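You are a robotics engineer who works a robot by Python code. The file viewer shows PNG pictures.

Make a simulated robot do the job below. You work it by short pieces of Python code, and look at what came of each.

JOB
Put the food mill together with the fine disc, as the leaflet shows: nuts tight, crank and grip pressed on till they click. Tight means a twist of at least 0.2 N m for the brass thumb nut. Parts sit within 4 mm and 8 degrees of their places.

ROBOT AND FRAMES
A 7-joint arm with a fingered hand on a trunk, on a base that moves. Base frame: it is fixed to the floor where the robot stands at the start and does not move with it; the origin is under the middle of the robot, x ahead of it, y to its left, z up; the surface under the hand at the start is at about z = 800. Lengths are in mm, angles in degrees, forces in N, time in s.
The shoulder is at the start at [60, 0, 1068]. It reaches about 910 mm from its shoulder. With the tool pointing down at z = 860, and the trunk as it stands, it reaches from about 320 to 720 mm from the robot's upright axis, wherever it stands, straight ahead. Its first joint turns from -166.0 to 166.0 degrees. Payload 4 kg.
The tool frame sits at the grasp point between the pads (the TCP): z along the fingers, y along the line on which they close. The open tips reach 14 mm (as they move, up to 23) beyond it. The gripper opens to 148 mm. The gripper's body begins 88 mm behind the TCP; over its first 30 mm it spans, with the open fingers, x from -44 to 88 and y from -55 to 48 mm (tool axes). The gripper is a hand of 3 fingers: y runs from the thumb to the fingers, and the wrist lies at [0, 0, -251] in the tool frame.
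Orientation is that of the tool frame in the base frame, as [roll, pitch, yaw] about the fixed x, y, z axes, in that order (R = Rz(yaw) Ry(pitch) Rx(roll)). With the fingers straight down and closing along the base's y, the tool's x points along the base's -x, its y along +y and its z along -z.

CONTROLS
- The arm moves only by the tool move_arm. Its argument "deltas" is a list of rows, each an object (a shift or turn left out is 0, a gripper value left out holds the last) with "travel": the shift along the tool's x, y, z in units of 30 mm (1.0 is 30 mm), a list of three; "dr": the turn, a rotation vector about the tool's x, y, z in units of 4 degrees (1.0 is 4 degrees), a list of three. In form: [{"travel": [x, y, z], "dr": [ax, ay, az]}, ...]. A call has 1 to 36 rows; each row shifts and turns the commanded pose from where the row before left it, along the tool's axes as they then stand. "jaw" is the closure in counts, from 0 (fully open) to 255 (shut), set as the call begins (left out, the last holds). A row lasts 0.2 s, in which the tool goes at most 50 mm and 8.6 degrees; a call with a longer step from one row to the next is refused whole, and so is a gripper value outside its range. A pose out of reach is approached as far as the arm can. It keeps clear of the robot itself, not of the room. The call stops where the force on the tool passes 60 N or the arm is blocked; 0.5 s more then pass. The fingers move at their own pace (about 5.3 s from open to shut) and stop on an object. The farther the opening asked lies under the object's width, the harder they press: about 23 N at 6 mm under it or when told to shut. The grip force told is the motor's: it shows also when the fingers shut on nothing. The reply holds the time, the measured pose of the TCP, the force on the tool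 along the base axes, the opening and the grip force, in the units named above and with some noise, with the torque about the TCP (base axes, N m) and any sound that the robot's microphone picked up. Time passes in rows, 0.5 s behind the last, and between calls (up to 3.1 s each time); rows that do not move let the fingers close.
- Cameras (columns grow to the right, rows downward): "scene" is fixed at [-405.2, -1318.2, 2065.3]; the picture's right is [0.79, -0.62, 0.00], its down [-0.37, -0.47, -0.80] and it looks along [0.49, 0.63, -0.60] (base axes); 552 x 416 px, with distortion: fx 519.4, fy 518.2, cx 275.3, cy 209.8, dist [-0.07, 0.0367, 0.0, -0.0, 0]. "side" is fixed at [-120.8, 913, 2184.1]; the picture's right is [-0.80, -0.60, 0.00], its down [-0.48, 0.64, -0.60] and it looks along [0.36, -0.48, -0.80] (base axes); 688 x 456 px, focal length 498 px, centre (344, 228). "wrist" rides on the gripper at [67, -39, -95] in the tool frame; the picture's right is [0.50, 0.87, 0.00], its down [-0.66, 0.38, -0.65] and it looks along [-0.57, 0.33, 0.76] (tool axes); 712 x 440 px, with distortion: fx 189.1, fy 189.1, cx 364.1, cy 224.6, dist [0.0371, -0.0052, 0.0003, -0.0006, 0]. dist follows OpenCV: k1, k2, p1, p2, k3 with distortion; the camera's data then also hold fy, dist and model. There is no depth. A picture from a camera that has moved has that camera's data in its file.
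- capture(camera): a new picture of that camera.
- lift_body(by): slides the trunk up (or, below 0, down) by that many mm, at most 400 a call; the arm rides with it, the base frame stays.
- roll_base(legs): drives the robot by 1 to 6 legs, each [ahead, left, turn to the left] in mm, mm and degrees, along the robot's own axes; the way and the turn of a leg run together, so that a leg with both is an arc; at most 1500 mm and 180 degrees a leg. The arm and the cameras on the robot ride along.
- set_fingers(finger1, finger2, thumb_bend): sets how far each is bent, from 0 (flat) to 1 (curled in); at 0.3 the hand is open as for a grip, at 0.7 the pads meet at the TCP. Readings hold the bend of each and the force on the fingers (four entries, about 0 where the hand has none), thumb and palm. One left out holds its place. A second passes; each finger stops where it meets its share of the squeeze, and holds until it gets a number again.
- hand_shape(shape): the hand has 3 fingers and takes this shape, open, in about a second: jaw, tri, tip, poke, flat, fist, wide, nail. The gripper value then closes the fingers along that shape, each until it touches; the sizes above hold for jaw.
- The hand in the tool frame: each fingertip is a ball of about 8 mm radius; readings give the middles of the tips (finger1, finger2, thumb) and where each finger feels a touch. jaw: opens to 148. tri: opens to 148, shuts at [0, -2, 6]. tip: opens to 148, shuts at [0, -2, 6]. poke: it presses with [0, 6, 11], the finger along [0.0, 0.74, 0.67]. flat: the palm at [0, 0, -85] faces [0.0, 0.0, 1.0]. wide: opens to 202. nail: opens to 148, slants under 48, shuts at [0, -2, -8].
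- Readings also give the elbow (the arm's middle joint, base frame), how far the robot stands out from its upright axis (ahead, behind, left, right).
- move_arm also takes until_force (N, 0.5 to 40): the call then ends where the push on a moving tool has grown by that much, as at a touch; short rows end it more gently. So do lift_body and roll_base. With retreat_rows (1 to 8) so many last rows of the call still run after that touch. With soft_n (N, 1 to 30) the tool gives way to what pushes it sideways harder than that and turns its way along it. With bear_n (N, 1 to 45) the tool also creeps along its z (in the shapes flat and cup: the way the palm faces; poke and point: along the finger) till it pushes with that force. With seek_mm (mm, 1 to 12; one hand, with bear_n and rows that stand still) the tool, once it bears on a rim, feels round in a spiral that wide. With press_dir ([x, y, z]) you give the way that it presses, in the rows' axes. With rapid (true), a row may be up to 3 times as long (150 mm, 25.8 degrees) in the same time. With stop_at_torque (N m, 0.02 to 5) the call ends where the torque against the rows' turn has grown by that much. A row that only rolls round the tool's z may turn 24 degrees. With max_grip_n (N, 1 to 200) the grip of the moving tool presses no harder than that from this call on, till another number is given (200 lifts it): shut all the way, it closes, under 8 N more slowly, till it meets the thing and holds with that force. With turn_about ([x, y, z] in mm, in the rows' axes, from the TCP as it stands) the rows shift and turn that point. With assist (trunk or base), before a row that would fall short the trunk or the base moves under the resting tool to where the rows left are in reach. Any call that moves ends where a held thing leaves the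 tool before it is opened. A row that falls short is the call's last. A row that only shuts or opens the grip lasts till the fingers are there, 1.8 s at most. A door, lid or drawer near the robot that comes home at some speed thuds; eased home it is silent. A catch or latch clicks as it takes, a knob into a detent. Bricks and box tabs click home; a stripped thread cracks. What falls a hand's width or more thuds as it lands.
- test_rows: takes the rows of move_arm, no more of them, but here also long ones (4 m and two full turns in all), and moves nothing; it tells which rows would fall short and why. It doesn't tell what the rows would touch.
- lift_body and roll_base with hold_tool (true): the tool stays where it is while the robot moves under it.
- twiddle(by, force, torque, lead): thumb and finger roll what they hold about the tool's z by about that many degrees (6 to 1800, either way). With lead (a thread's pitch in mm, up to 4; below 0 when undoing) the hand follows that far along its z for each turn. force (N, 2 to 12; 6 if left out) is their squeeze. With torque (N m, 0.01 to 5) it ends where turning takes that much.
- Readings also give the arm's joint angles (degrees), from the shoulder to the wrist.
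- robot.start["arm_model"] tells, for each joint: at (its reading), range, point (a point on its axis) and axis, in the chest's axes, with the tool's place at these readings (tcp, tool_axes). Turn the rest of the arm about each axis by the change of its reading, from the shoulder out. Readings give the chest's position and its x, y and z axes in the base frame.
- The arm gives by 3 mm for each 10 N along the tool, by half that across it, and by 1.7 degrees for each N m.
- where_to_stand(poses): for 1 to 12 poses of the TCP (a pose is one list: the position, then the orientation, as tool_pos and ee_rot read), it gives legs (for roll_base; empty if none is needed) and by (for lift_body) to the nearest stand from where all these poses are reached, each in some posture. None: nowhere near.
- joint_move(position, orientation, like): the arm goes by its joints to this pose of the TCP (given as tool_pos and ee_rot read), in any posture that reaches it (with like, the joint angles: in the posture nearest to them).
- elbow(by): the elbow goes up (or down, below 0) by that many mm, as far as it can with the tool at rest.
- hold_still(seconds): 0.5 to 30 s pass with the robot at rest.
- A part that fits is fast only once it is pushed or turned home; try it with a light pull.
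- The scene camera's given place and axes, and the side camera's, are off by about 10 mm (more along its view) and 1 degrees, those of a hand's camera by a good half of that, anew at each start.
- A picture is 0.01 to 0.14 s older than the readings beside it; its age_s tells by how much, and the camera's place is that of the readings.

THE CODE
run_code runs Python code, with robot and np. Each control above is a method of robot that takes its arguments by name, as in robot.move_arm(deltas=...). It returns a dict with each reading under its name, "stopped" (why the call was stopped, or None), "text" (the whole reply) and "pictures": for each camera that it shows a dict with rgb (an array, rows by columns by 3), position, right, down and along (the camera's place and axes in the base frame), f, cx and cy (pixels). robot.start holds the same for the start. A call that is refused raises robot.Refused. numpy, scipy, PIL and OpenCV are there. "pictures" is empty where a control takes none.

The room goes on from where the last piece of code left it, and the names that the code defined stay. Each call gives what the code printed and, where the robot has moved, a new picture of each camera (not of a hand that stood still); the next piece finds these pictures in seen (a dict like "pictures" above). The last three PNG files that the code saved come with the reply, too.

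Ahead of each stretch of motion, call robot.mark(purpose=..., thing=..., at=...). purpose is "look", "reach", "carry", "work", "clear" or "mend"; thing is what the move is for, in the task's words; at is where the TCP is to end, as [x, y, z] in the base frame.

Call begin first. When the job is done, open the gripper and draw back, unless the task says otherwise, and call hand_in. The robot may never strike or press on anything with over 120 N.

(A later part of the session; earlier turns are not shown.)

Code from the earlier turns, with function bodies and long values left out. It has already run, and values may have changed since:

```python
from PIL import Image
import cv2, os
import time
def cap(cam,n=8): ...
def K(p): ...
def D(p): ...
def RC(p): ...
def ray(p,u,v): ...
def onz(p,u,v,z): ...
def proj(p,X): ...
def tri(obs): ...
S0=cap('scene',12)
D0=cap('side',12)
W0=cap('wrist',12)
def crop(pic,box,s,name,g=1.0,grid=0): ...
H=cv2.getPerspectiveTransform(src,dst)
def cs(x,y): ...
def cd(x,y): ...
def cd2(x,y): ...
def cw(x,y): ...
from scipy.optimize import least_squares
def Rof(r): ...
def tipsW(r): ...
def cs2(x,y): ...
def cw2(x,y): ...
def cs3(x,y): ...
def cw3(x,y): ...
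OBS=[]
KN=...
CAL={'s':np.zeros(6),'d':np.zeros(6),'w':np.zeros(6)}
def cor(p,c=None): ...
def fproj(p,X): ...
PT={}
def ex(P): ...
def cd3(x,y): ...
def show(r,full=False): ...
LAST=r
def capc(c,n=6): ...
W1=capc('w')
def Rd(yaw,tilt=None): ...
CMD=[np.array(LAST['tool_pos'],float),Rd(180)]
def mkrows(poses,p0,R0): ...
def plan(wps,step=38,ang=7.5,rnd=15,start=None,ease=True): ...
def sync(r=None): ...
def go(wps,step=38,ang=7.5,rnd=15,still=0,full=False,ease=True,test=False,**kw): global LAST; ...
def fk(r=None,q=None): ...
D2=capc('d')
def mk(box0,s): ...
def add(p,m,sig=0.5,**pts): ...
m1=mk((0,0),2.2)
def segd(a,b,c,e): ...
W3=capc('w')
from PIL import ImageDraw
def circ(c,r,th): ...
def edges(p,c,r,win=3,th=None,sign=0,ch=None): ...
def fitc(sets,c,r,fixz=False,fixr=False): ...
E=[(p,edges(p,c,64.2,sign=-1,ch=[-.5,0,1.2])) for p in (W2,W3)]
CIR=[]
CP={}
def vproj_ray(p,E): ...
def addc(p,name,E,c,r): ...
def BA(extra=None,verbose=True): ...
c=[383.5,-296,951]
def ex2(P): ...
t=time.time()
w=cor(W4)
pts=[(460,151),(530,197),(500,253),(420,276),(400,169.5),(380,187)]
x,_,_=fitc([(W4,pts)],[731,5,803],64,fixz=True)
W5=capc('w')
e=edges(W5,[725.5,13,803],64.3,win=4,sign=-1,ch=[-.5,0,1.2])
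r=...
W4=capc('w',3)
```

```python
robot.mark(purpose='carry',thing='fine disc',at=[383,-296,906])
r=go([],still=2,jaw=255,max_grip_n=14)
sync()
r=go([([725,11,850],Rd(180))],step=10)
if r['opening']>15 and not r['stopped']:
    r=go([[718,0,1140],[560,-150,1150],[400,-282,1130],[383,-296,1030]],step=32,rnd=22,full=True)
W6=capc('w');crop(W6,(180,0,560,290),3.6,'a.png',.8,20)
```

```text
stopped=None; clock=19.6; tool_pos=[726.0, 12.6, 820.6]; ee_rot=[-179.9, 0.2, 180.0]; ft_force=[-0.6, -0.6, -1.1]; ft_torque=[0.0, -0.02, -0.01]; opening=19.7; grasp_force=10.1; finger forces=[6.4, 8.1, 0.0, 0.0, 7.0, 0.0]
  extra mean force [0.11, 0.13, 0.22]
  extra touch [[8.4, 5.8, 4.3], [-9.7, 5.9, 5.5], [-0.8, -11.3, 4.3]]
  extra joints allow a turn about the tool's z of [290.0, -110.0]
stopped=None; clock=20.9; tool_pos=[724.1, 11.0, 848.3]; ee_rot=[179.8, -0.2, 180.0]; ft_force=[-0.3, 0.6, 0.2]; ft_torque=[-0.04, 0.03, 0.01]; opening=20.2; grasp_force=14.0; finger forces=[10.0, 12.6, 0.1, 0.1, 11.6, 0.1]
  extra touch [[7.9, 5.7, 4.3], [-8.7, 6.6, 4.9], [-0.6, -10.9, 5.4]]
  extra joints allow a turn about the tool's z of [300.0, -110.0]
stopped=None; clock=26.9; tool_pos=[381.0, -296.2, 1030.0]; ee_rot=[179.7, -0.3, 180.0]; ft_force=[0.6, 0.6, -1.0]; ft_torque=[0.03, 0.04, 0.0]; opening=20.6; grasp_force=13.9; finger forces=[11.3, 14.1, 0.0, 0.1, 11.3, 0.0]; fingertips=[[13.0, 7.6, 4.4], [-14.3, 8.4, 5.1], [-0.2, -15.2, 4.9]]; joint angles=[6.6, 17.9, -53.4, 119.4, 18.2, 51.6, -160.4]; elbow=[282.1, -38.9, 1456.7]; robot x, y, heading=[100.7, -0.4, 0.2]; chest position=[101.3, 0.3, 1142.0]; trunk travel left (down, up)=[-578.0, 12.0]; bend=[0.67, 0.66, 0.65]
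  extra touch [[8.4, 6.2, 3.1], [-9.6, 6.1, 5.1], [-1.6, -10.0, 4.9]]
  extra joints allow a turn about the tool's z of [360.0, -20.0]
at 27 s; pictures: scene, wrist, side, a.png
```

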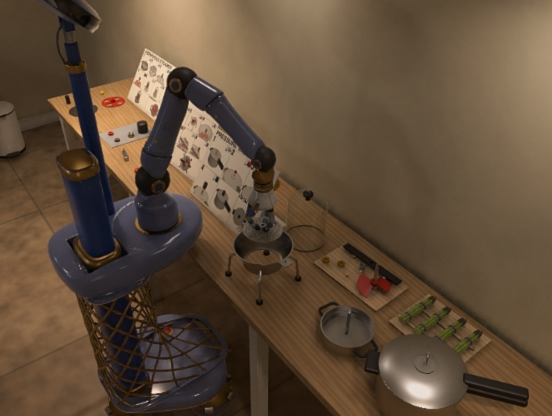

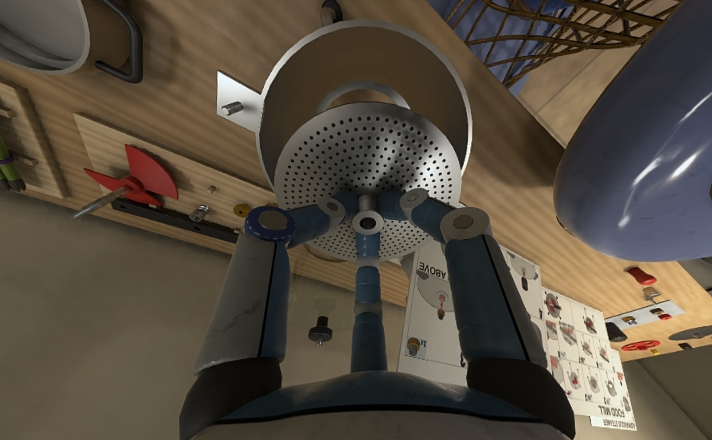

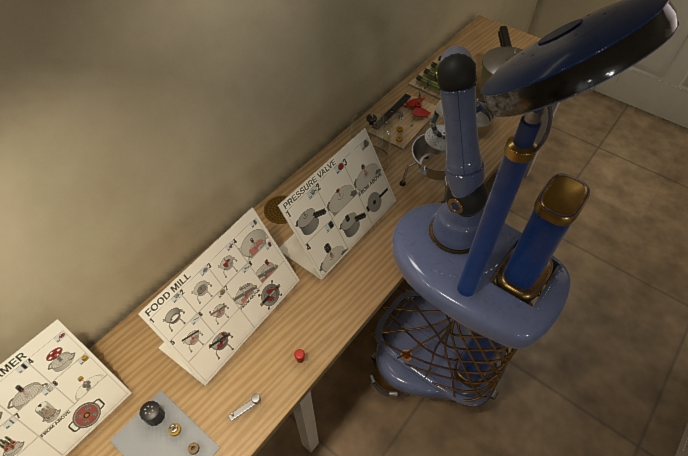

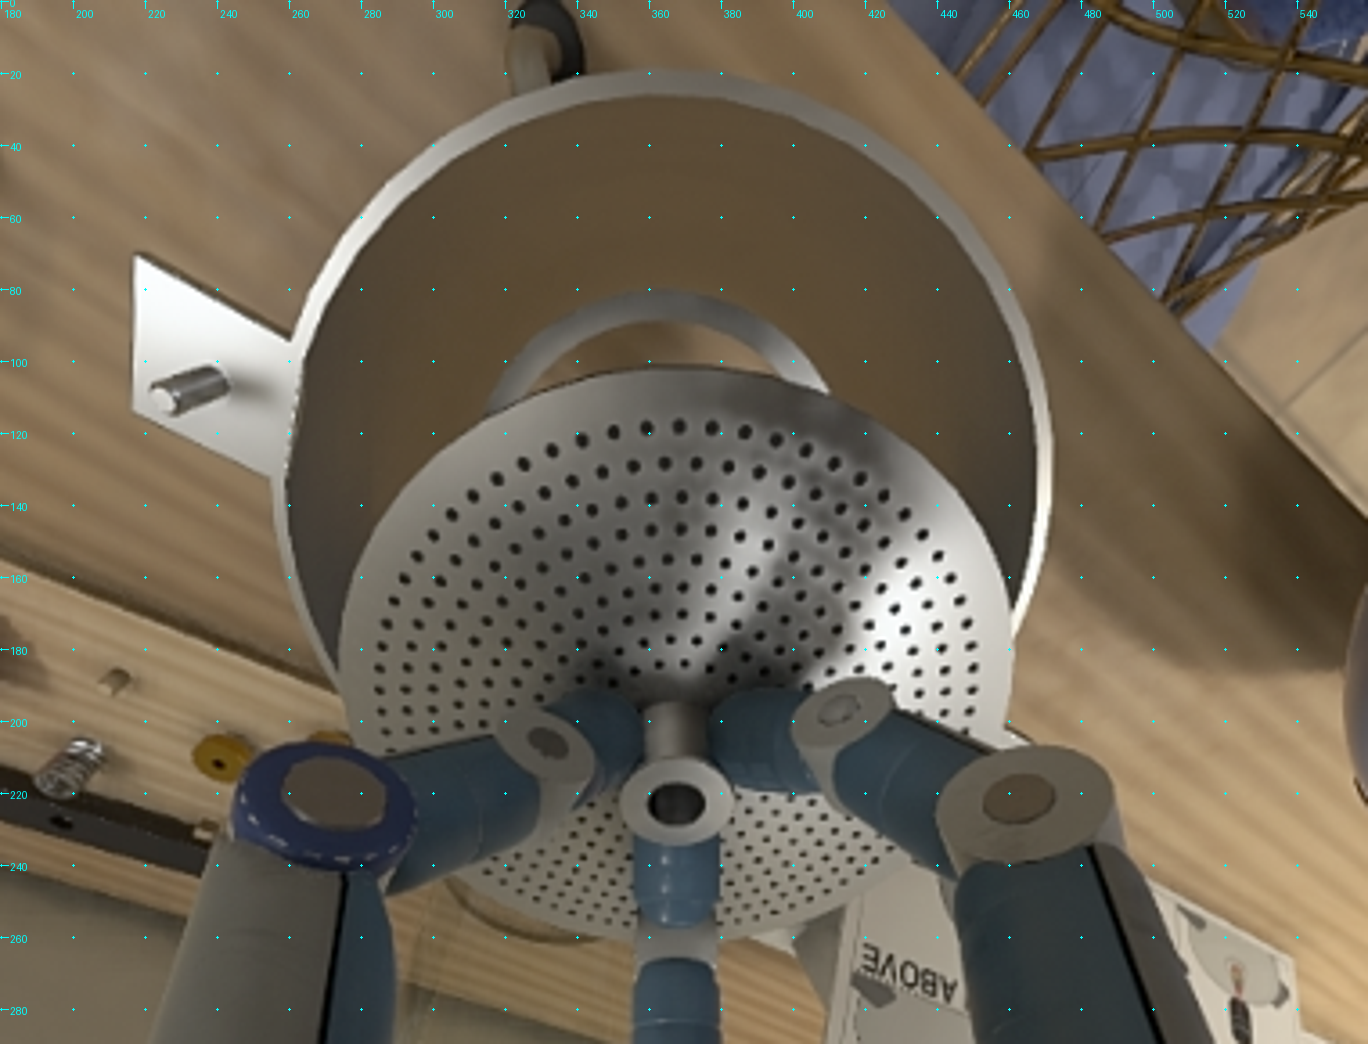

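```python
m6=mk((180,0),3.6)
add(W6,m6,studRtop=(165,401),nut2=(219,764),brM=(62,822))
e=edges(W6,CP['rim'][:3],CP['rim'][3],win=3,sign=-1,th=np.r_[115:255:5,290:310:5]);addc(W6,'rim',e,[0,0,0],0)
e=edges(W6,CP['hole'][:3],CP['hole'][3],win=3,sign=1,th=np.r_[165:255:5],ch=[-1,0,1.3]);addc(W6,'hole',e,[0,0,0],0);print(len(e))
BA(ex2,['studL','studR','studLtop','studRtop','nut2','brM','shafttop'])
c=np.array(LAST['tool_pos'])+[0,0,-17.3]
e=edges(W6,c,64.3,win=4,sign=-1,ch=[-.5,0,1.2]);print(c,fitc([(W6,e)],c,64.3,fixr=True))
w=cor(W6);print(onz(w,*m6(677,804),c[2]+17.7), [np.linalg.norm(onz(w,*m6(*p),CP['hole'][2])[:2]-CP['hole'][:2]) for p in [(660,289),(520,360),(800,345)]])
crop(W6,(60,100,280,260),6.5,'a.png',.7,10)
crop(W6,(530,250,712,440),6,'b.png',.8,10)
```

```text
18
s [  5.36   0.92 -17.06   0.05  -0.95   0.15]
d [-4.36 -3.26 10.47  0.03  0.09 -0.13]
w [-1.79  0.57 -4.03  0.24 -0.36 -0.23]
brM [ 711.3 -498.   828.2] [('s', 0.4), ('d', 0.5), ('w', 0.2)]
nut2 [ 628.8 -431.   824. ] [('s', 0.3), ('d', 0.2), ('w', 0.1), ('w', 0.1)]
shafttop [ 636.3 -579.5  921.2] [('s', 0.2), ('d', 0.1), ('w', 0.1), ('w', 0.1)]
studL [ 380.4 -183.7  949.8] [('d', 0.5), ('w', 0.7)]
studLtop [ 380.4 -183.7  969.2] [('d', 0.3), ('w', 0.3)]
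studR [ 387.3 -407.8  949.9] [('s', 0.3), ('d', 0.7), ('w', 0.3)]
studRtop [ 387.3 -407.8  969.2] [('d', 0.1), ('w', 0.3), ('w', 0.1)]
{'disc0': array([729.32, -51.61, 802.97,  64.51]), 'rim': array([ 383.98, -295.61,  949.09,  100.24]), 'hole': array([ 383.94, -295.63,  879.26,   58.07])}
[ 381.  -296.2 1012.7] (array([ 381.53, -295.33, 1014.03,   64.3 ]), 0.35391852739229535, 59)
[ 383.2  -294.91 1030.4 ] [np.float64(65.09251945578004), np.float64(64.40833814389639), np.float64(66.5740130818302)]
at 27 s; pictures: a.png, b.png
```

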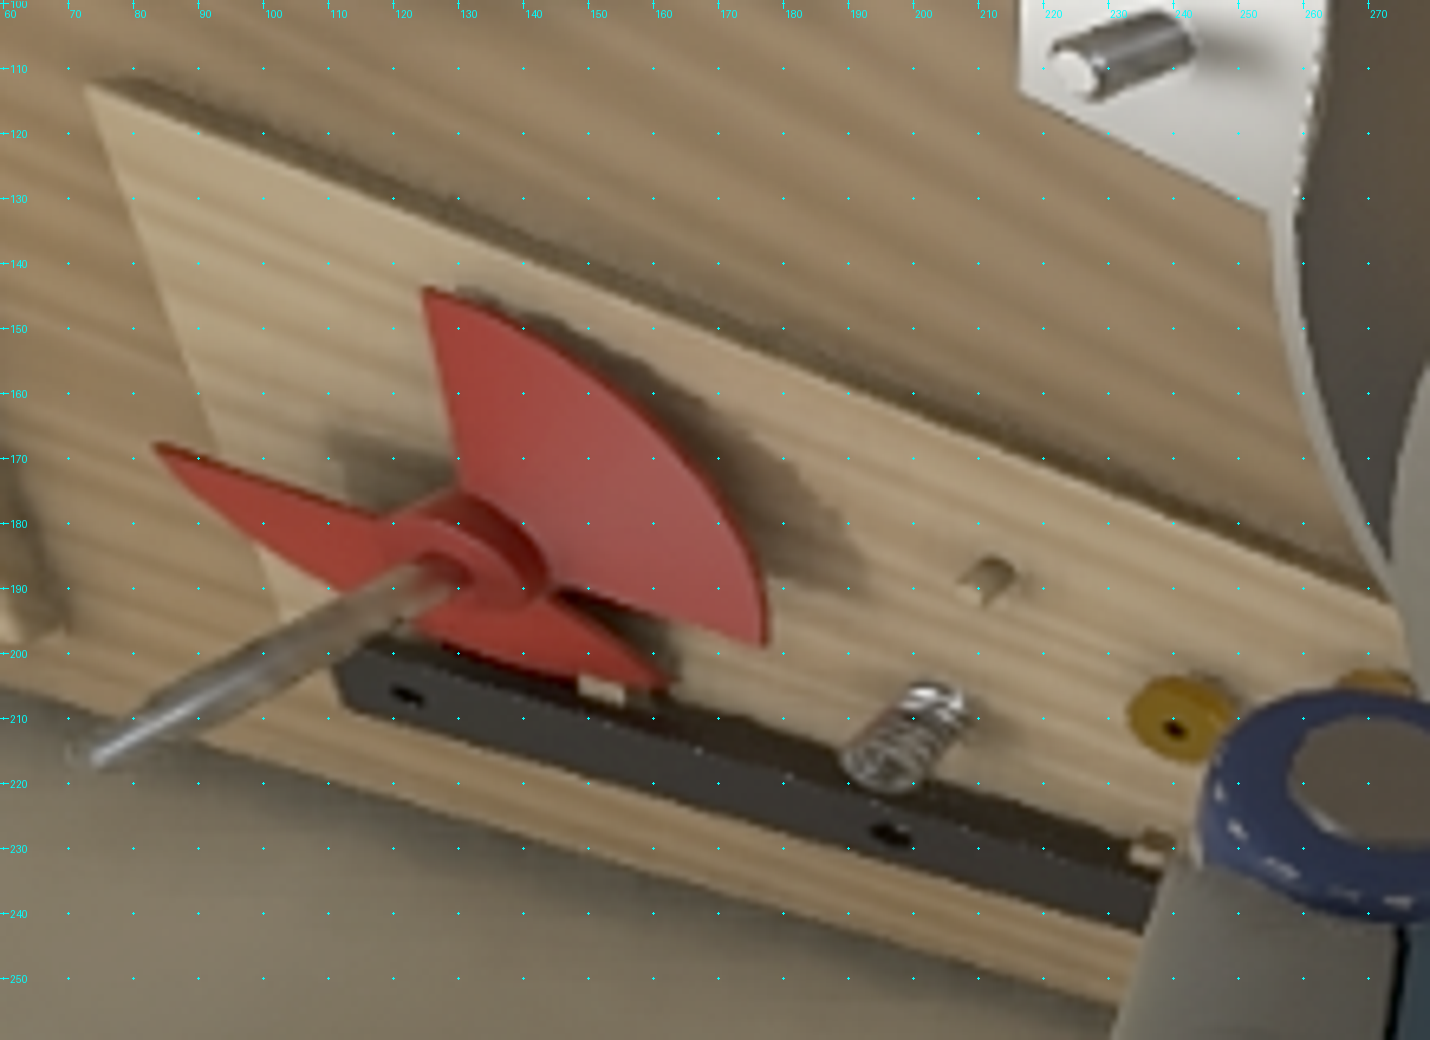

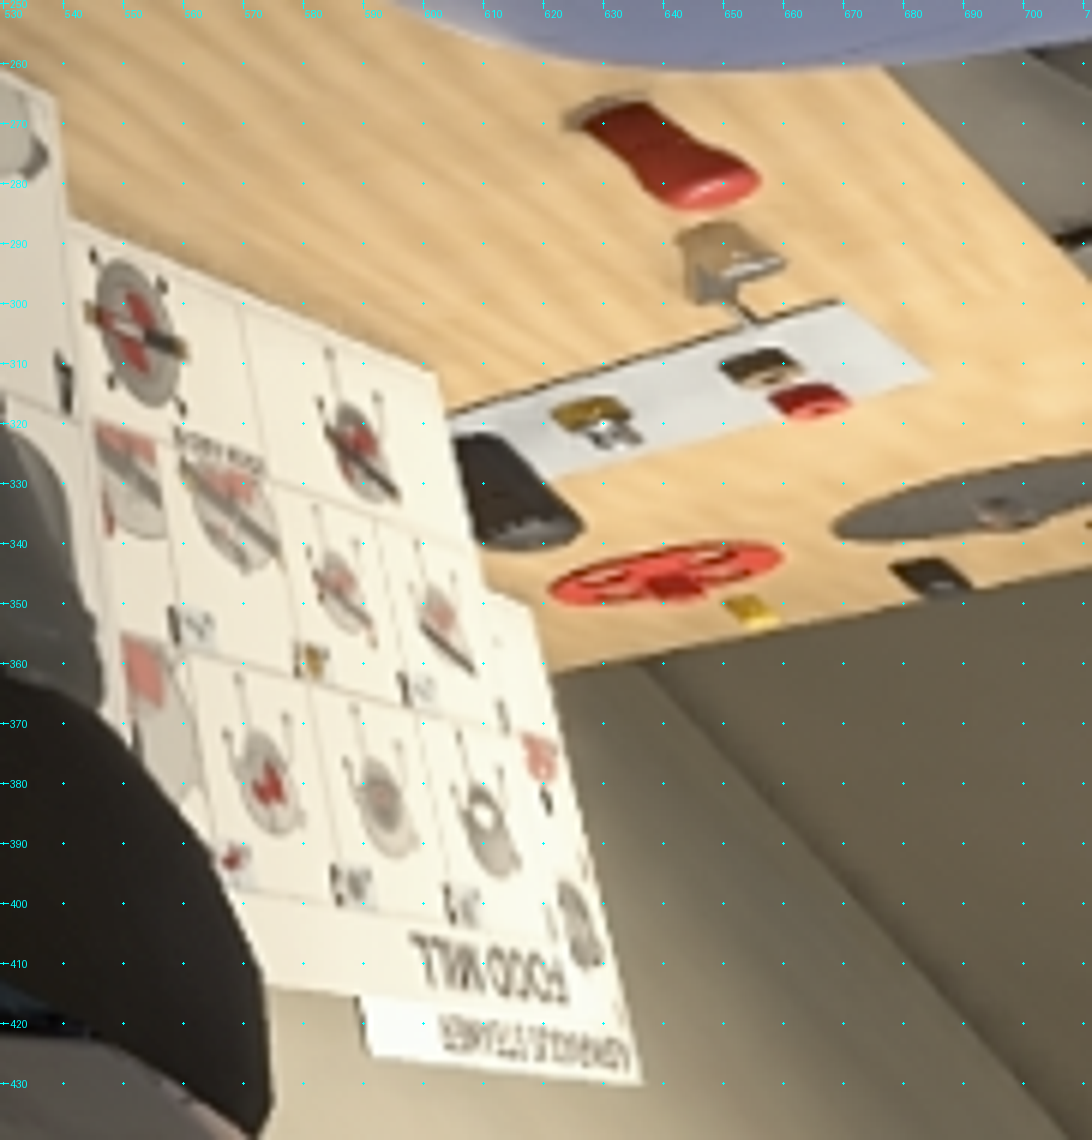

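```python
sync()
r=go([([383,-296.3,912],Rd(180))],step=24)
print(r['joint angles'])
if not r['stopped']:
    sync()
    r=go([([383,-296.3,896],Rd(180))],step=2.5,until_force=2.5,ease=False,full=True)
W7=capc('w');crop(W7,(180,20,560,310),3.6,'a.png',.8,20)
```

```text
stopped=None; clock=28.8; tool_pos=[382.2, -297.6, 912.1]; ee_rot=[-180.0, 0.0, -180.0]; ft_force=[0.0, -0.6, -0.7]; ft_torque=[0.0, -0.04, 0.01]; opening=20.6; grasp_force=14.0; finger forces=[11.3, 14.2, 0.0, 0.0, 11.3, 0.0]
  extra touch [[7.9, 6.6, 3.9], [-9.3, 6.2, 5.0], [-0.8, -9.6, 4.8]]
  extra joints allow a turn about the tool's z of [360.0, -90.0]
[31.9, 28.7, -24.5, 124.6, 22.7, 31.0, -163.4]
stopped=stopped in row 7: the force on the tool changed by as much as was asked; the commanded pose now lies on the row's line, as far along as the tool got; clock=30.8; tool_pos=[384.0, -295.5, 899.1]; ee_rot=[-180.0, 0.0, -180.0]; ft_force=[0.6, -0.4, -1.1]; ft_torque=[-0.03, 0.02, 0.01]; opening=20.6; grasp_force=14.0; finger forces=[10.6, 13.6, 0.0, 0.1, 11.7, 0.0]; fingertips=[[13.0, 7.6, 4.4], [-14.3, 8.4, 5.1], [-0.4, -15.1, 4.6]]; joint angles=[40.4, 29.0, -14.3, 125.0, 15.0, 27.5, -156.3]; elbow=[304.3, -131.5, 1420.6]; robot x, y, heading=[100.7, -0.4, 0.2]; chest position=[101.2, 0.2, 1141.9]; trunk travel left (down, up)=[-577.0, 13.0]; bend=[0.67, 0.66, 0.65]
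  extra touch [[8.0, 6.6, 4.0], [-8.7, 5.7, 5.2], [-1.0, -10.8, 4.0]]
  extra joints allow a turn about the tool's z of [360.0, -90.0]
  extra stopped in row 7 the force on the tool changed by as much as was asked; the commanded pose now lies on the row's line, as far along as the tool got
at 31 s; pictures: scene, wrist, side, a.png
```

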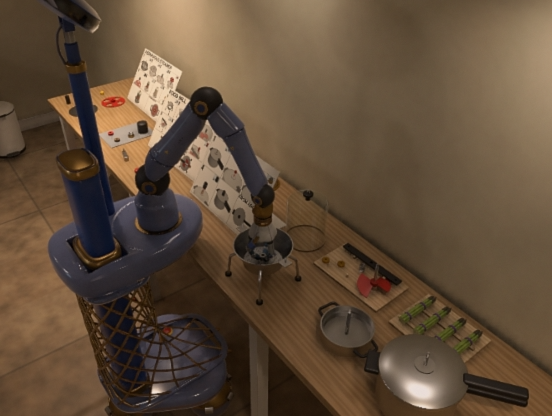

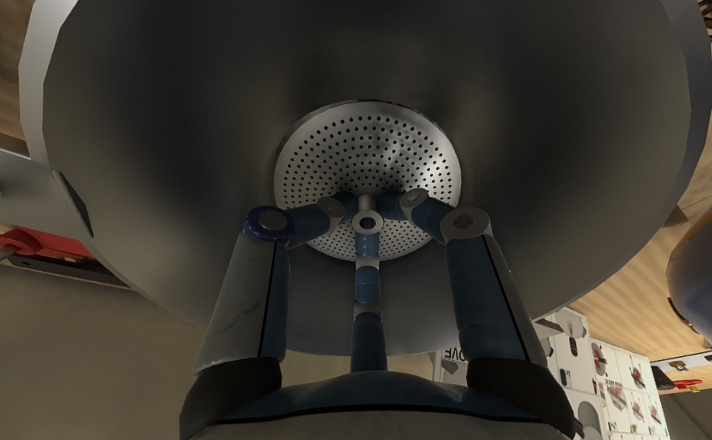

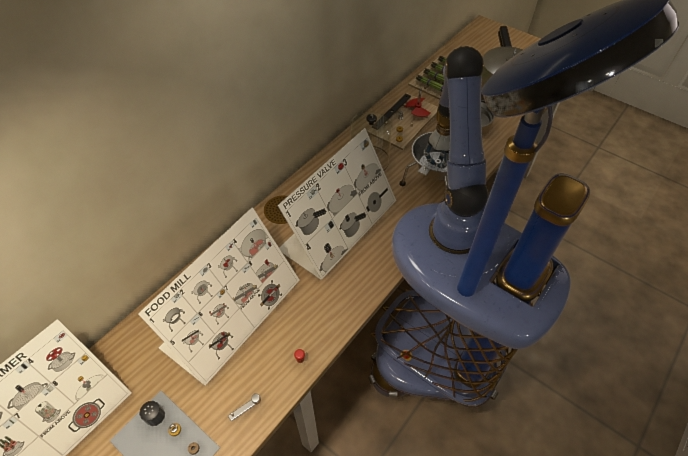

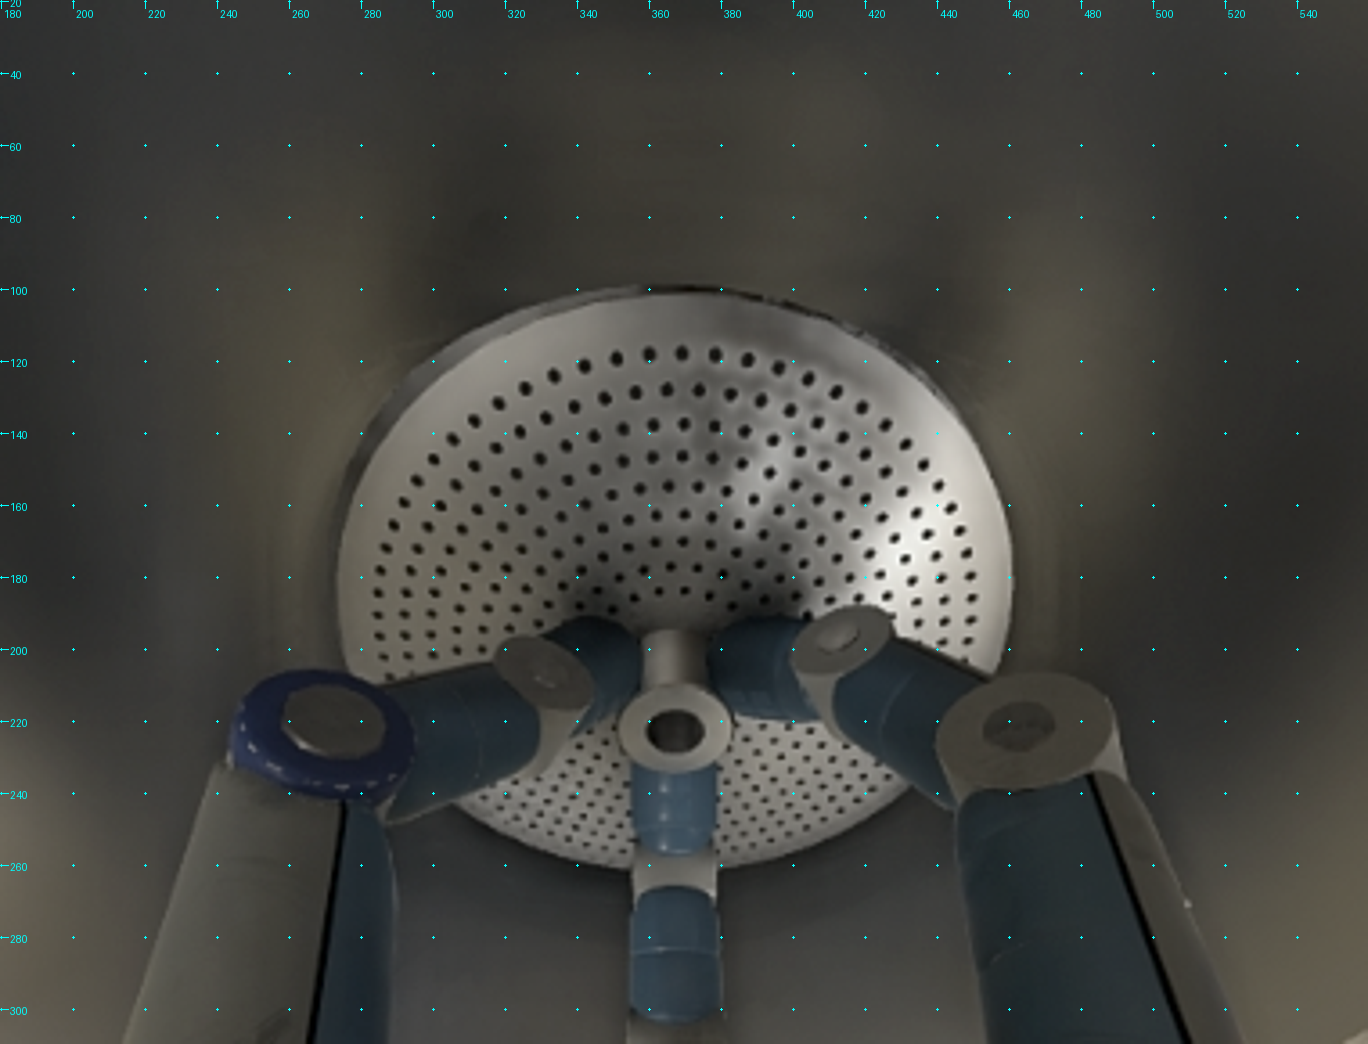

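```python
robot.mark(purpose='clear',thing='fine disc',at=[384,-296,1090])
r=go([],still=2,jaw=203)
r=go([([384,-296,1090],Rd(180))],step=34,full=True)
W8=capc('w');S8=capc('s');D8=capc('d')
crop(W8,(220,40,500,260),5,'a.png',.8,20)
crop(S8,(130,230,460,416),4.2,'b.png',.6,20)
crop(D8,(260,360,460,456),6,'c.png',.6,10)
```

```text
stopped=None; clock=32.3; tool_pos=[384.0, -295.5, 899.5]; ee_rot=[-180.0, 0.0, -180.0]; ft_force=[0.6, -0.3, 0.0]; ft_torque=[0.03, 0.01, -0.02]; opening=29.1; grasp_force=0.0; finger forces=[0.1, 0.0, 0.0, 0.0, 0.0, 0.0]
  extra mean force [-0.16, -0.17, -0.59]
  extra joints allow a turn about the tool's z of [360.0, -90.0]
stopped=None; clock=34.4; tool_pos=[383.4, -296.3, 1091.0]; ee_rot=[-180.0, 0.0, -180.0]; ft_force=[0.2, 0.7, 0.9]; ft_torque=[-0.03, -0.02, 0.0]; opening=29.3; grasp_force=0.0; finger forces=[0.0, 0.1, 0.0, 0.1, 0.0, 0.0]; fingertips=[[19.1, 10.3, 5.9], [-18.9, 11.5, 5.7], [0.2, -22.4, 6.8]]; joint angles=[35.0, 6.7, -19.3, 114.0, 2.6, 59.7, -145.5]; elbow=[212.2, -50.2, 1470.9]; robot x, y, heading=[100.7, -0.4, 0.2]; chest position=[101.2, 0.3, 1141.9]; trunk travel left (down, up)=[-577.0, 13.0]; bend=[0.62, 0.62, 0.62]
  extra joints allow a turn about the tool's z of [360.0, -20.0]
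at 34 s; pictures: scene, wrist, side, a.png, b.png, c.png
```

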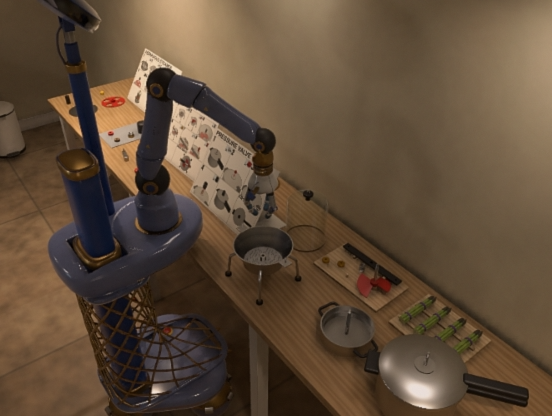

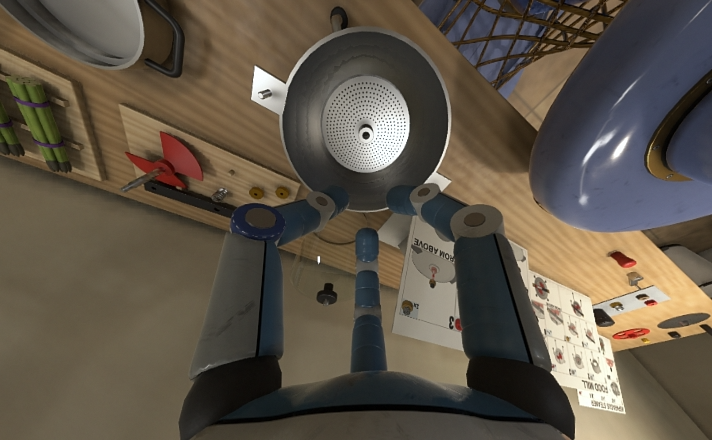

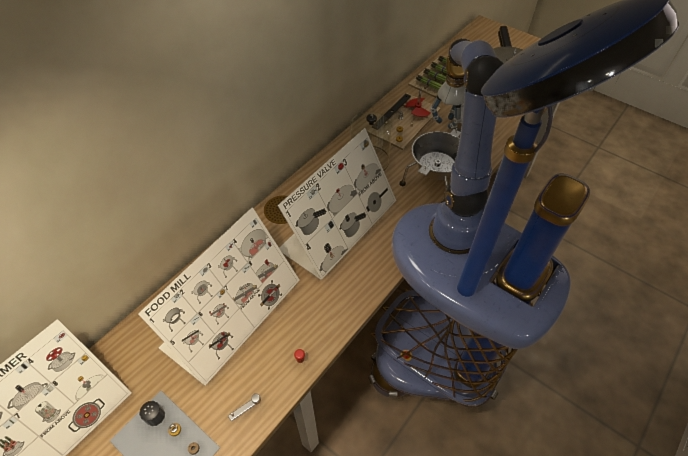

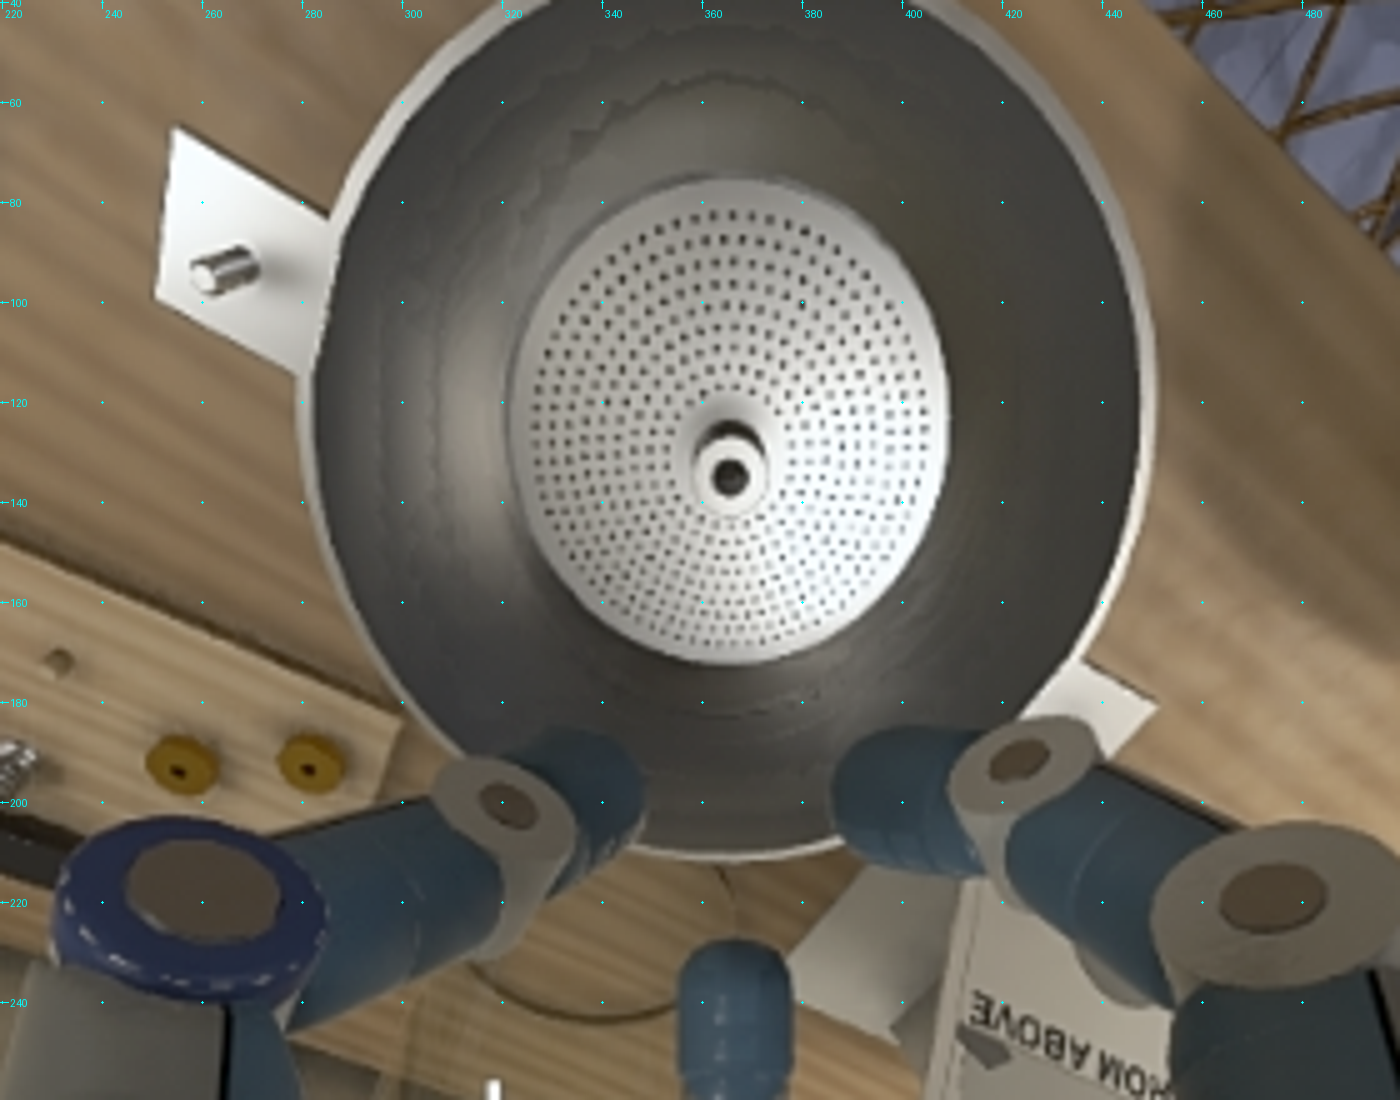

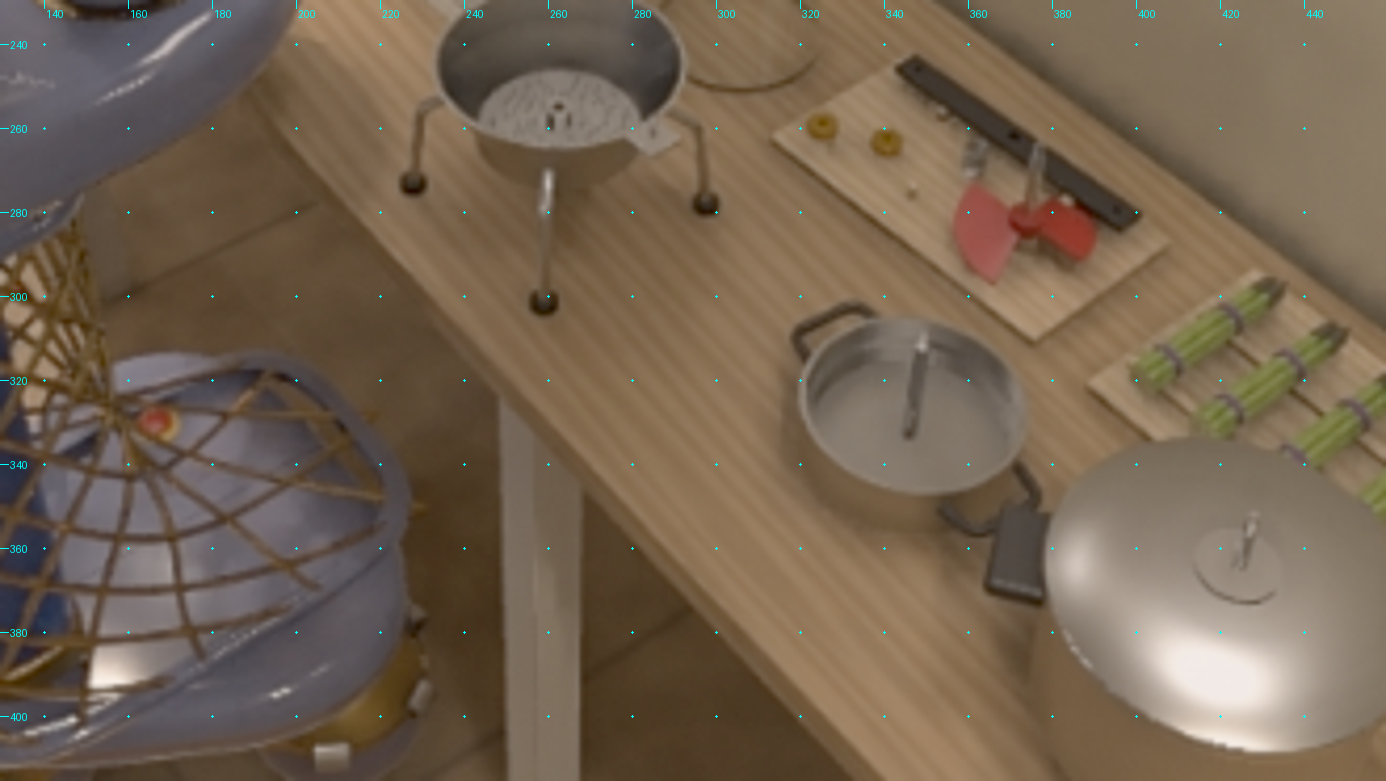

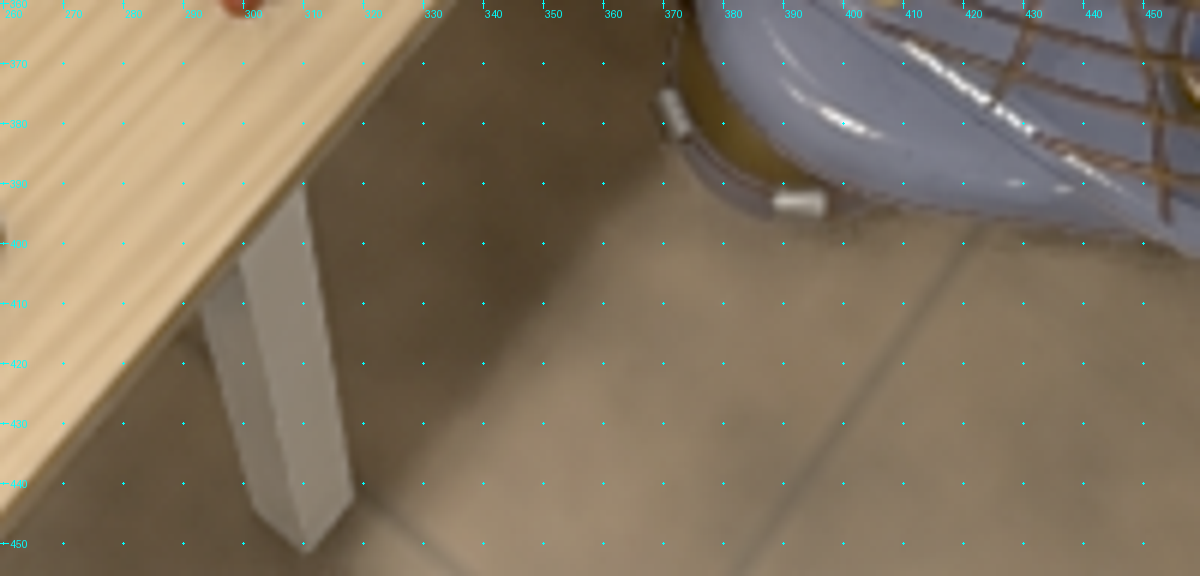

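```python
m8=mk((220,40),5);mb=mk((130,230),4.2);mc=mk((260,360),6);m6b=mk((60,100),6.5)
add(W8,m8,studRtop=(203,277),nut2=(179,771),nut1=(308,769),boardNL=(404,717),hub2=(731,478),earRa=(175,127),earRb=(156,297),earLa=(1159,706),pvfoot=(785,965))
OBS.pop()
add(W6,m6,earRa=(135,254),earRb=(133,409)); add(W0,cw,earRa=(512,200),earRb=(510,281),earLa=(1089,505))
add(S8,mb,hub2=(558,106)); add(W7,mk((180,20),3.6),1.0,hub2=(675,731))
add(W6,m6b,boardNR=(85,86),brR=(407,694),shafttop=(85,757),tipA=(422,288),tipB=(769,647),tipC=(152,445),tipD=(682,694))
add(W0,cw,tipA=(265,364),tipC=(161,425),tipD=(350,541))
add(W1,m1,.7,tipA=(412,179),tipB=(479,273),tipC=(353,213),tipD=(449,295))
add(S0,cs,.7,tipA=(1061,858),tipB=(1028,686),tipC=(1216,820),tipD=(1158,712))
e=edges(W8,CP['rim'][:3],CP['rim'][3],win=2.5,sign=-1,th=np.r_[115:255:6,290:340:6,20:40:6]);addc(W8,'rim',e,[0,0,0],0)
BA(ex2,['studL','studR','studLtop','studRtop','nut1','nut2','brM','brL','brR','shafttop','hub','hub2','tipA','tipB','tipC','tipD','earRa','earRb','earLa','boardNL','spring'])
s,d=cor(S8),cor(D8)
print('legL',[onz(d,*mc(*p),0) for p in [(253,510),(306,555),(355,497)]])
print('edge',onz(d,*mc(0,512),800),onz(d,*mc(435,0),800),onz(s,*mb(280,125),800),onz(s,*mb(880,775),800))
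for px in [(505,700),(540,700),(580,700)]:
    print([onz(s,*mb(*px),z).round() for z in (200,250,300,350)])
print('pot',onz(s,*mb(909,435),805),onz(s,*mb(922,340),940),'cooker',onz(s,*mb(1237,565),950),onz(s,*mb(1045,565),940),onz(s,*mb(990,590),940))
print('wheelR',[onz(s,*mb(*p),z)-[100,0,0] for p,z in [((418,620),110),((425,690),60),((332,758),150),((425,507),250)]])
for k in 'ABCD':
    v=PT['tip'+k]-PT['shafttop'];print(k,np.hypot(*v[:2]),np.degrees(np.arctan2(v[1],v[0])))
acc=(D0['f32']*12+D2['f32']*6+D8['f32']*6)/24
H2=np.array([[3.5,0,-860*3.5],[0,3.5,-740*3.5],[0,0,1]])@H
Image.fromarray(np.clip(cv2.warpPerspective(acc,H2,(1200,1020),flags=cv2.INTER_LANCZOS4)*1.35,0,255).astype(np.uint8)).save('a.png')
```

```text
s [  4.74  -0.27 -12.98   0.07  -0.97   0.22]
d [-4.2  -1.84 13.26 -0.05  0.08 -0.11]
w [-1.64  0.53 -4.    0.24 -0.32 -0.17]
boardNL [ 563.1 -356.6  811. ] [('s', 0.3), ('d', 0.1), ('w', 0.8), ('w', 0.4)]
brL [ 707.4 -385.7  830.4] [('s', 0.1), ('w', 0.7), ('w', 0.7)]
brM [ 710.5 -497.9  830.2] [('s', 0.4), ('d', 0.6), ('w', 0.3)]
brR [ 713.  -609.9  830.4] [('s', 0.3), ('d', 0.2), ('w', 0.2), ('w', 0.5), ('w', 0.2)]
earLa [ 364.1 -169.6  950.7] [('w', 0.0), ('w', 0.1)]
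earRa [ 373.2 -424.8  947.3] [('w', 0.1), ('w', 0.2), ('w', 0.4)]
earRb [ 404.8 -424.9  944.8] [('w', 0.1), ('w', 0.2), ('w', 0.2)]
hub [ 637.4 -578.6  847. ] [('s', 0.1), ('d', 0.8), ('w', 0.3)]
hub2 [ 383.8 -295.2  903. ] [('w', 0.3), ('s', 0.4), ('w', 0.6)]
nut1 [ 598.1 -382.9  825.3] [('s', 0.1), ('d', 0.3), ('w', 0.4), ('w', 0.4), ('w', 0.6)]
nut2 [ 628.4 -431.2  825.7] [('s', 0.4), ('d', 0.2), ('w', 0.0), ('w', 0.2), ('w', 0.1)]
shafttop [ 635.7 -578.8  923.4] [('s', 0.3), ('d', 0.1), ('w', 0.1), ('w', 0.2), ('w', 0.1)]
spring [ 667.8 -492.8  840.9] [('s', 0.5), ('d', 0.6)]
studL [ 380.6 -184.1  950.4] [('d', 0.6), ('w', 0.7)]
studLtop [ 380.6 -184.1  969.7] [('d', 0.3), ('w', 0.3)]
studR [ 387.6 -408.2  950.5] [('s', 0.2), ('d', 0.7), ('w', 0.1)]
studRtop [ 387.6 -408.3  969.7] [('d', 0.1), ('w', 0.4), ('w', 0.2), ('w', 0.8)]
tipA [ 583.4 -596.8  817.2] [('w', 0.1), ('w', 0.3), ('w', 0.5), ('s', 0.0)]
tipB [ 635.6 -520.8  840.3] [('w', 0.1), ('w', 0.2), ('s', 0.2)]
tipC [ 640.5 -637.3  837.8] [('w', 0.1), ('w', 0.2), ('w', 0.4), ('s', 0.5)]
tipD [ 693.3 -558.6  816.6] [('w', 1.0), ('w', 0.8), ('w', 1.6), ('s', 0.2)]
{'disc0': array([729.33, -51.75, 802.97,  64.49]), 'rim': array([ 384.22, -296.02,  949.73,  100.2 ]), 'hole': array([ 384.2 , -296.05,  879.83,   58.04])}
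legL [array([345.35, 601.63,   0.  ]), array([297.96, 601.99,   0.  ]), array([294.8, 552.8,   0. ])]
edge [264.22 781.21 800.  ] [256.35 484.56 800.  ] [248.1 -78.7 800. ] [ 223.27 -842.61  800.  ]
[array([ 291., -329.,  200.]), array([ 272., -356.,  250.]), array([ 253., -382.,  300.]), array([ 235., -409.,  350.])]
[array([ 317., -350.,  200.]), array([ 298., -376.,  250.]), array([ 279., -402.,  300.]), array([ 259., -428.,  350.])]
[array([ 348., -374.,  200.]), array([ 328., -399.,  250.]), array([ 308., -425.,  300.]), array([ 287., -450.,  350.])]
pot [ 431.83 -657.22  805.  ] [ 408.62 -674.65  940.  ] cooker [ 423.31 -935.06  950.  ] [ 336.11 -855.79  940.  ] [ 295.52 -847.23  940.  ]
wheelR [array([ 209.26, -147.41,  110.  ]), array([ 183.97, -192.95,   60.  ]), array([  38.08, -250.58,  150.  ]), array([ 241.52, -123.9 ,  250.  ])]
A 55.30202841834908 -161.00302334849883
B 58.01022183179818 90.07225086748299
C 58.67559594406023 -85.29773462517771
D 61.06973468932385 19.39629851212669
at 34 s; pictures: a.png
```

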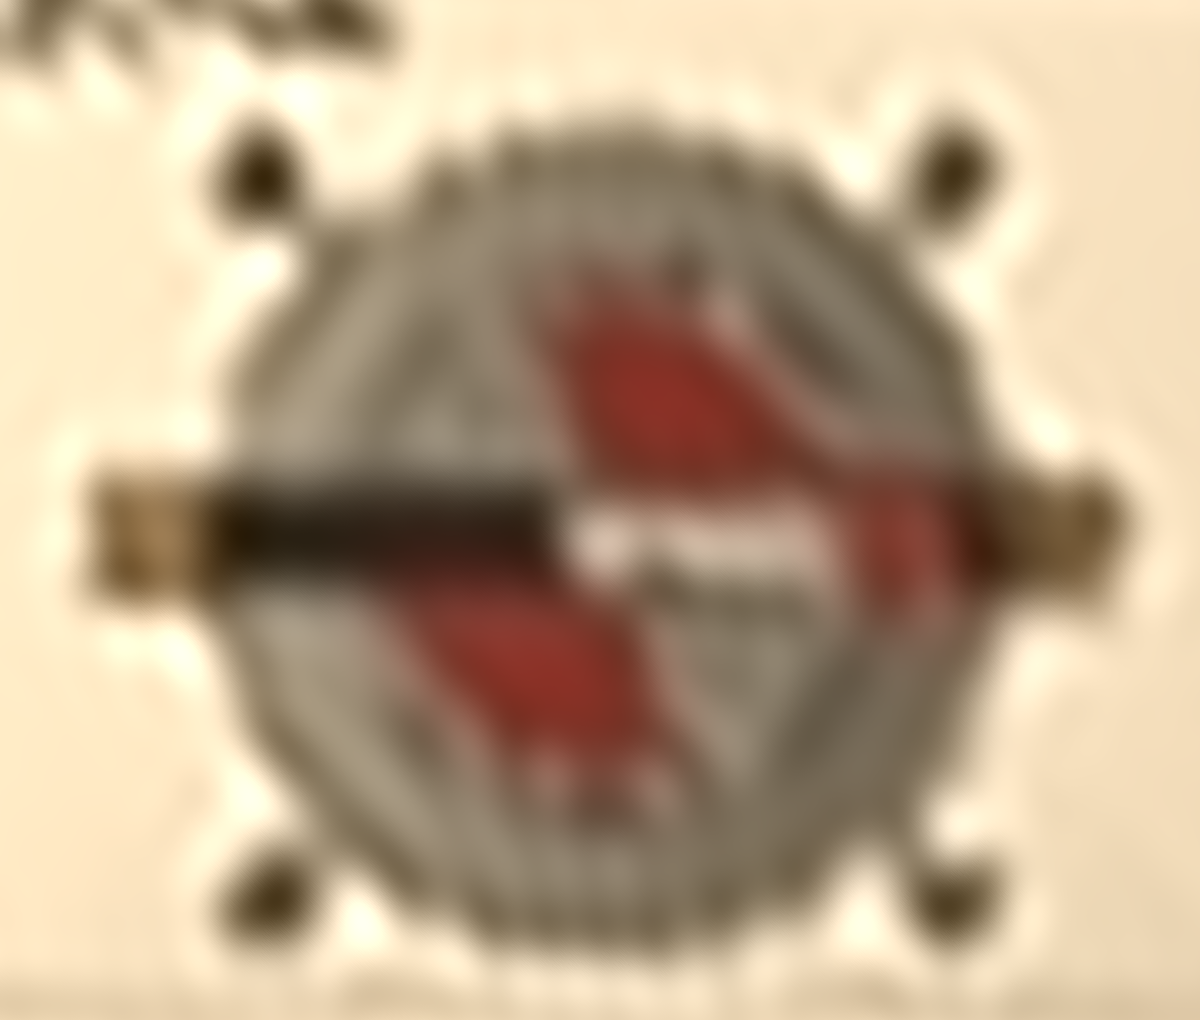

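```python
robot.mark(purpose='reach',thing='paddle',at=[635.7,-578.8,912])
r=robot.roll_base(legs=[[-118,-130,0],[0,-430,0],[80,-100,0]],hold_tool=True);LAST=r;show(r,1)
```

```text
stopped=None; clock=50.0; tool_pos=[380.2, -293.6, 1090.7]; ee_rot=[-179.6, 0.0, 179.9]; ft_force=[-0.3, 0.6, -0.3]; ft_torque=[-0.03, -0.02, 0.03]; opening=29.3; grasp_force=0.0; finger forces=[0.0, 0.0, 0.0, 0.0, 0.1, 0.1]; fingertips=[[19.1, 10.3, 5.9], [-18.9, 11.5, 5.7], [0.2, -22.4, 6.8]]; joint angles=[-34.1, 19.2, 24.4, 98.5, -8.8, 64.4, -28.3]; elbow=[228.4, -557.1, 1450.6]; robot x, y, heading=[62.3, -651.0, 0.6]; chest position=[61.0, -652.9, 1143.9]; trunk travel left (down, up)=[-578.0, 12.0]; bend=[0.62, 0.62, 0.62]
at 50 s; pictures: scene, wrist, side
```

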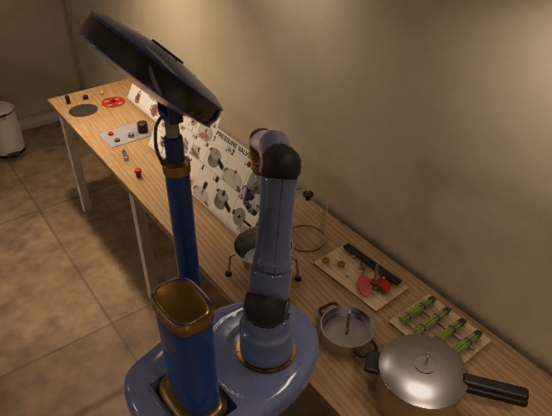

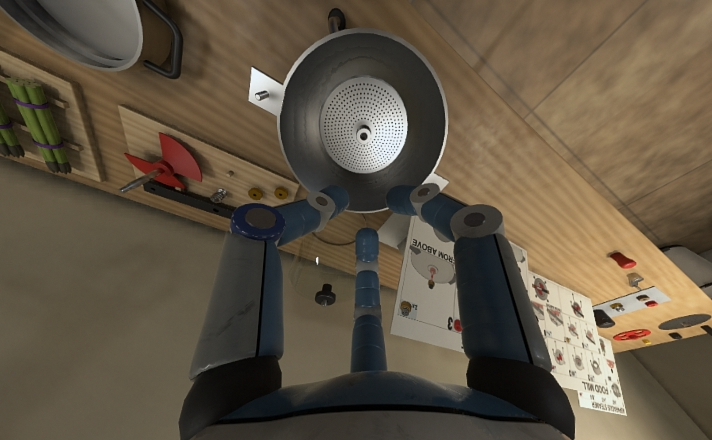

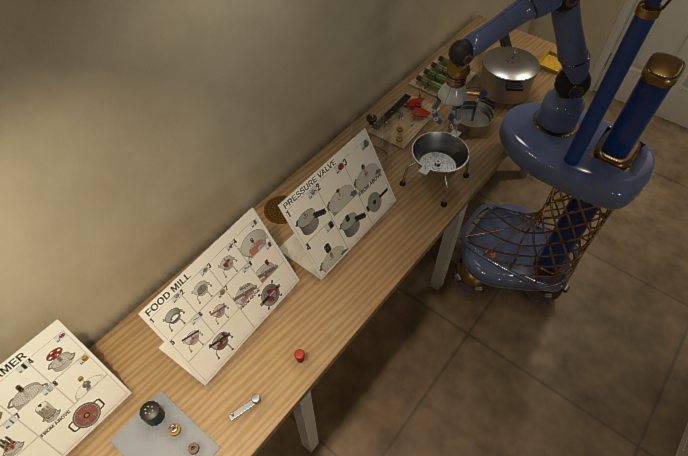

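```python
W9=capc('w');S9=capc('s');D9=capc('d')
def over(p,box,s,name,pts=(),circs=(),g=.8,grid=10):
    crop(p,box,s,name,g,grid);im=Image.open(name);dr=ImageDraw.Draw(im);q=cor(p)
    for X in pts:
        u=(proj(q,X[:3])-box[:2]+.5)*s; dr.line([u[0]-5,u[1],u[0]+5,u[1]],fill='lime');dr.line([u[0],u[1]-5,u[0],u[1]+5],fill='lime')
    for c in circs:
        for u in (proj(q,circ(c[:3],c[3],np.linspace(0,6.283,37)))-box[:2]+.5)*s: dr.ellipse([u[0]-1,u[1]-1,u[0]+1,u[1]+1],fill='magenta')
    im.save(name)
over(W9,(220,40,470,230),5,'a.png',[PT[k] for k in('hub2','studRtop','nut1','nut2','earLa')],[CP['rim']],grid=20)
sync()
r=go([([590,-545,1040],Rd(180)),[635.7,-578.8,965]],step=36,rnd=25,jaw=220,full=True)
W10=capc('w')
over(W10,(250,50,560,270),4.5,'b.png',[PT[k] for k in('shafttop','hub','spring','nut1','nut2','brM','brR')],grid=20)
crop(S9,(100,135,160,190),16,'c.png',.9,10)
```

```text
stopped=None; clock=53.2; tool_pos=[637.6, -578.0, 964.2]; ee_rot=[179.7, -0.1, 179.9]; ft_force=[0.5, 0.0, 0.4]; ft_torque=[-0.01, 0.03, 0.01]; opening=19.9; grasp_force=0.1; finger forces=[0.0, 0.1, 0.1, 0.0, 0.0, 0.0]; fingertips=[[16.3, 9.6, 5.9], [-14.9, 8.5, 6.0], [0.6, -18.5, 6.0]]; joint angles=[0.7, 39.9, 12.3, 87.7, -9.4, 53.5, -75.2]; elbow=[362.3, -648.4, 1378.2]; robot x, y, heading=[62.2, -650.9, 0.6]; chest position=[61.2, -653.1, 1143.9]; trunk travel left (down, up)=[-578.0, 12.0]; bend=[0.65, 0.65, 0.65]
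  extra joints allow a turn about the tool's z of [290.0, -130.0]
at 53 s; pictures: scene, wrist, side, a.png, b.png, c.png
```

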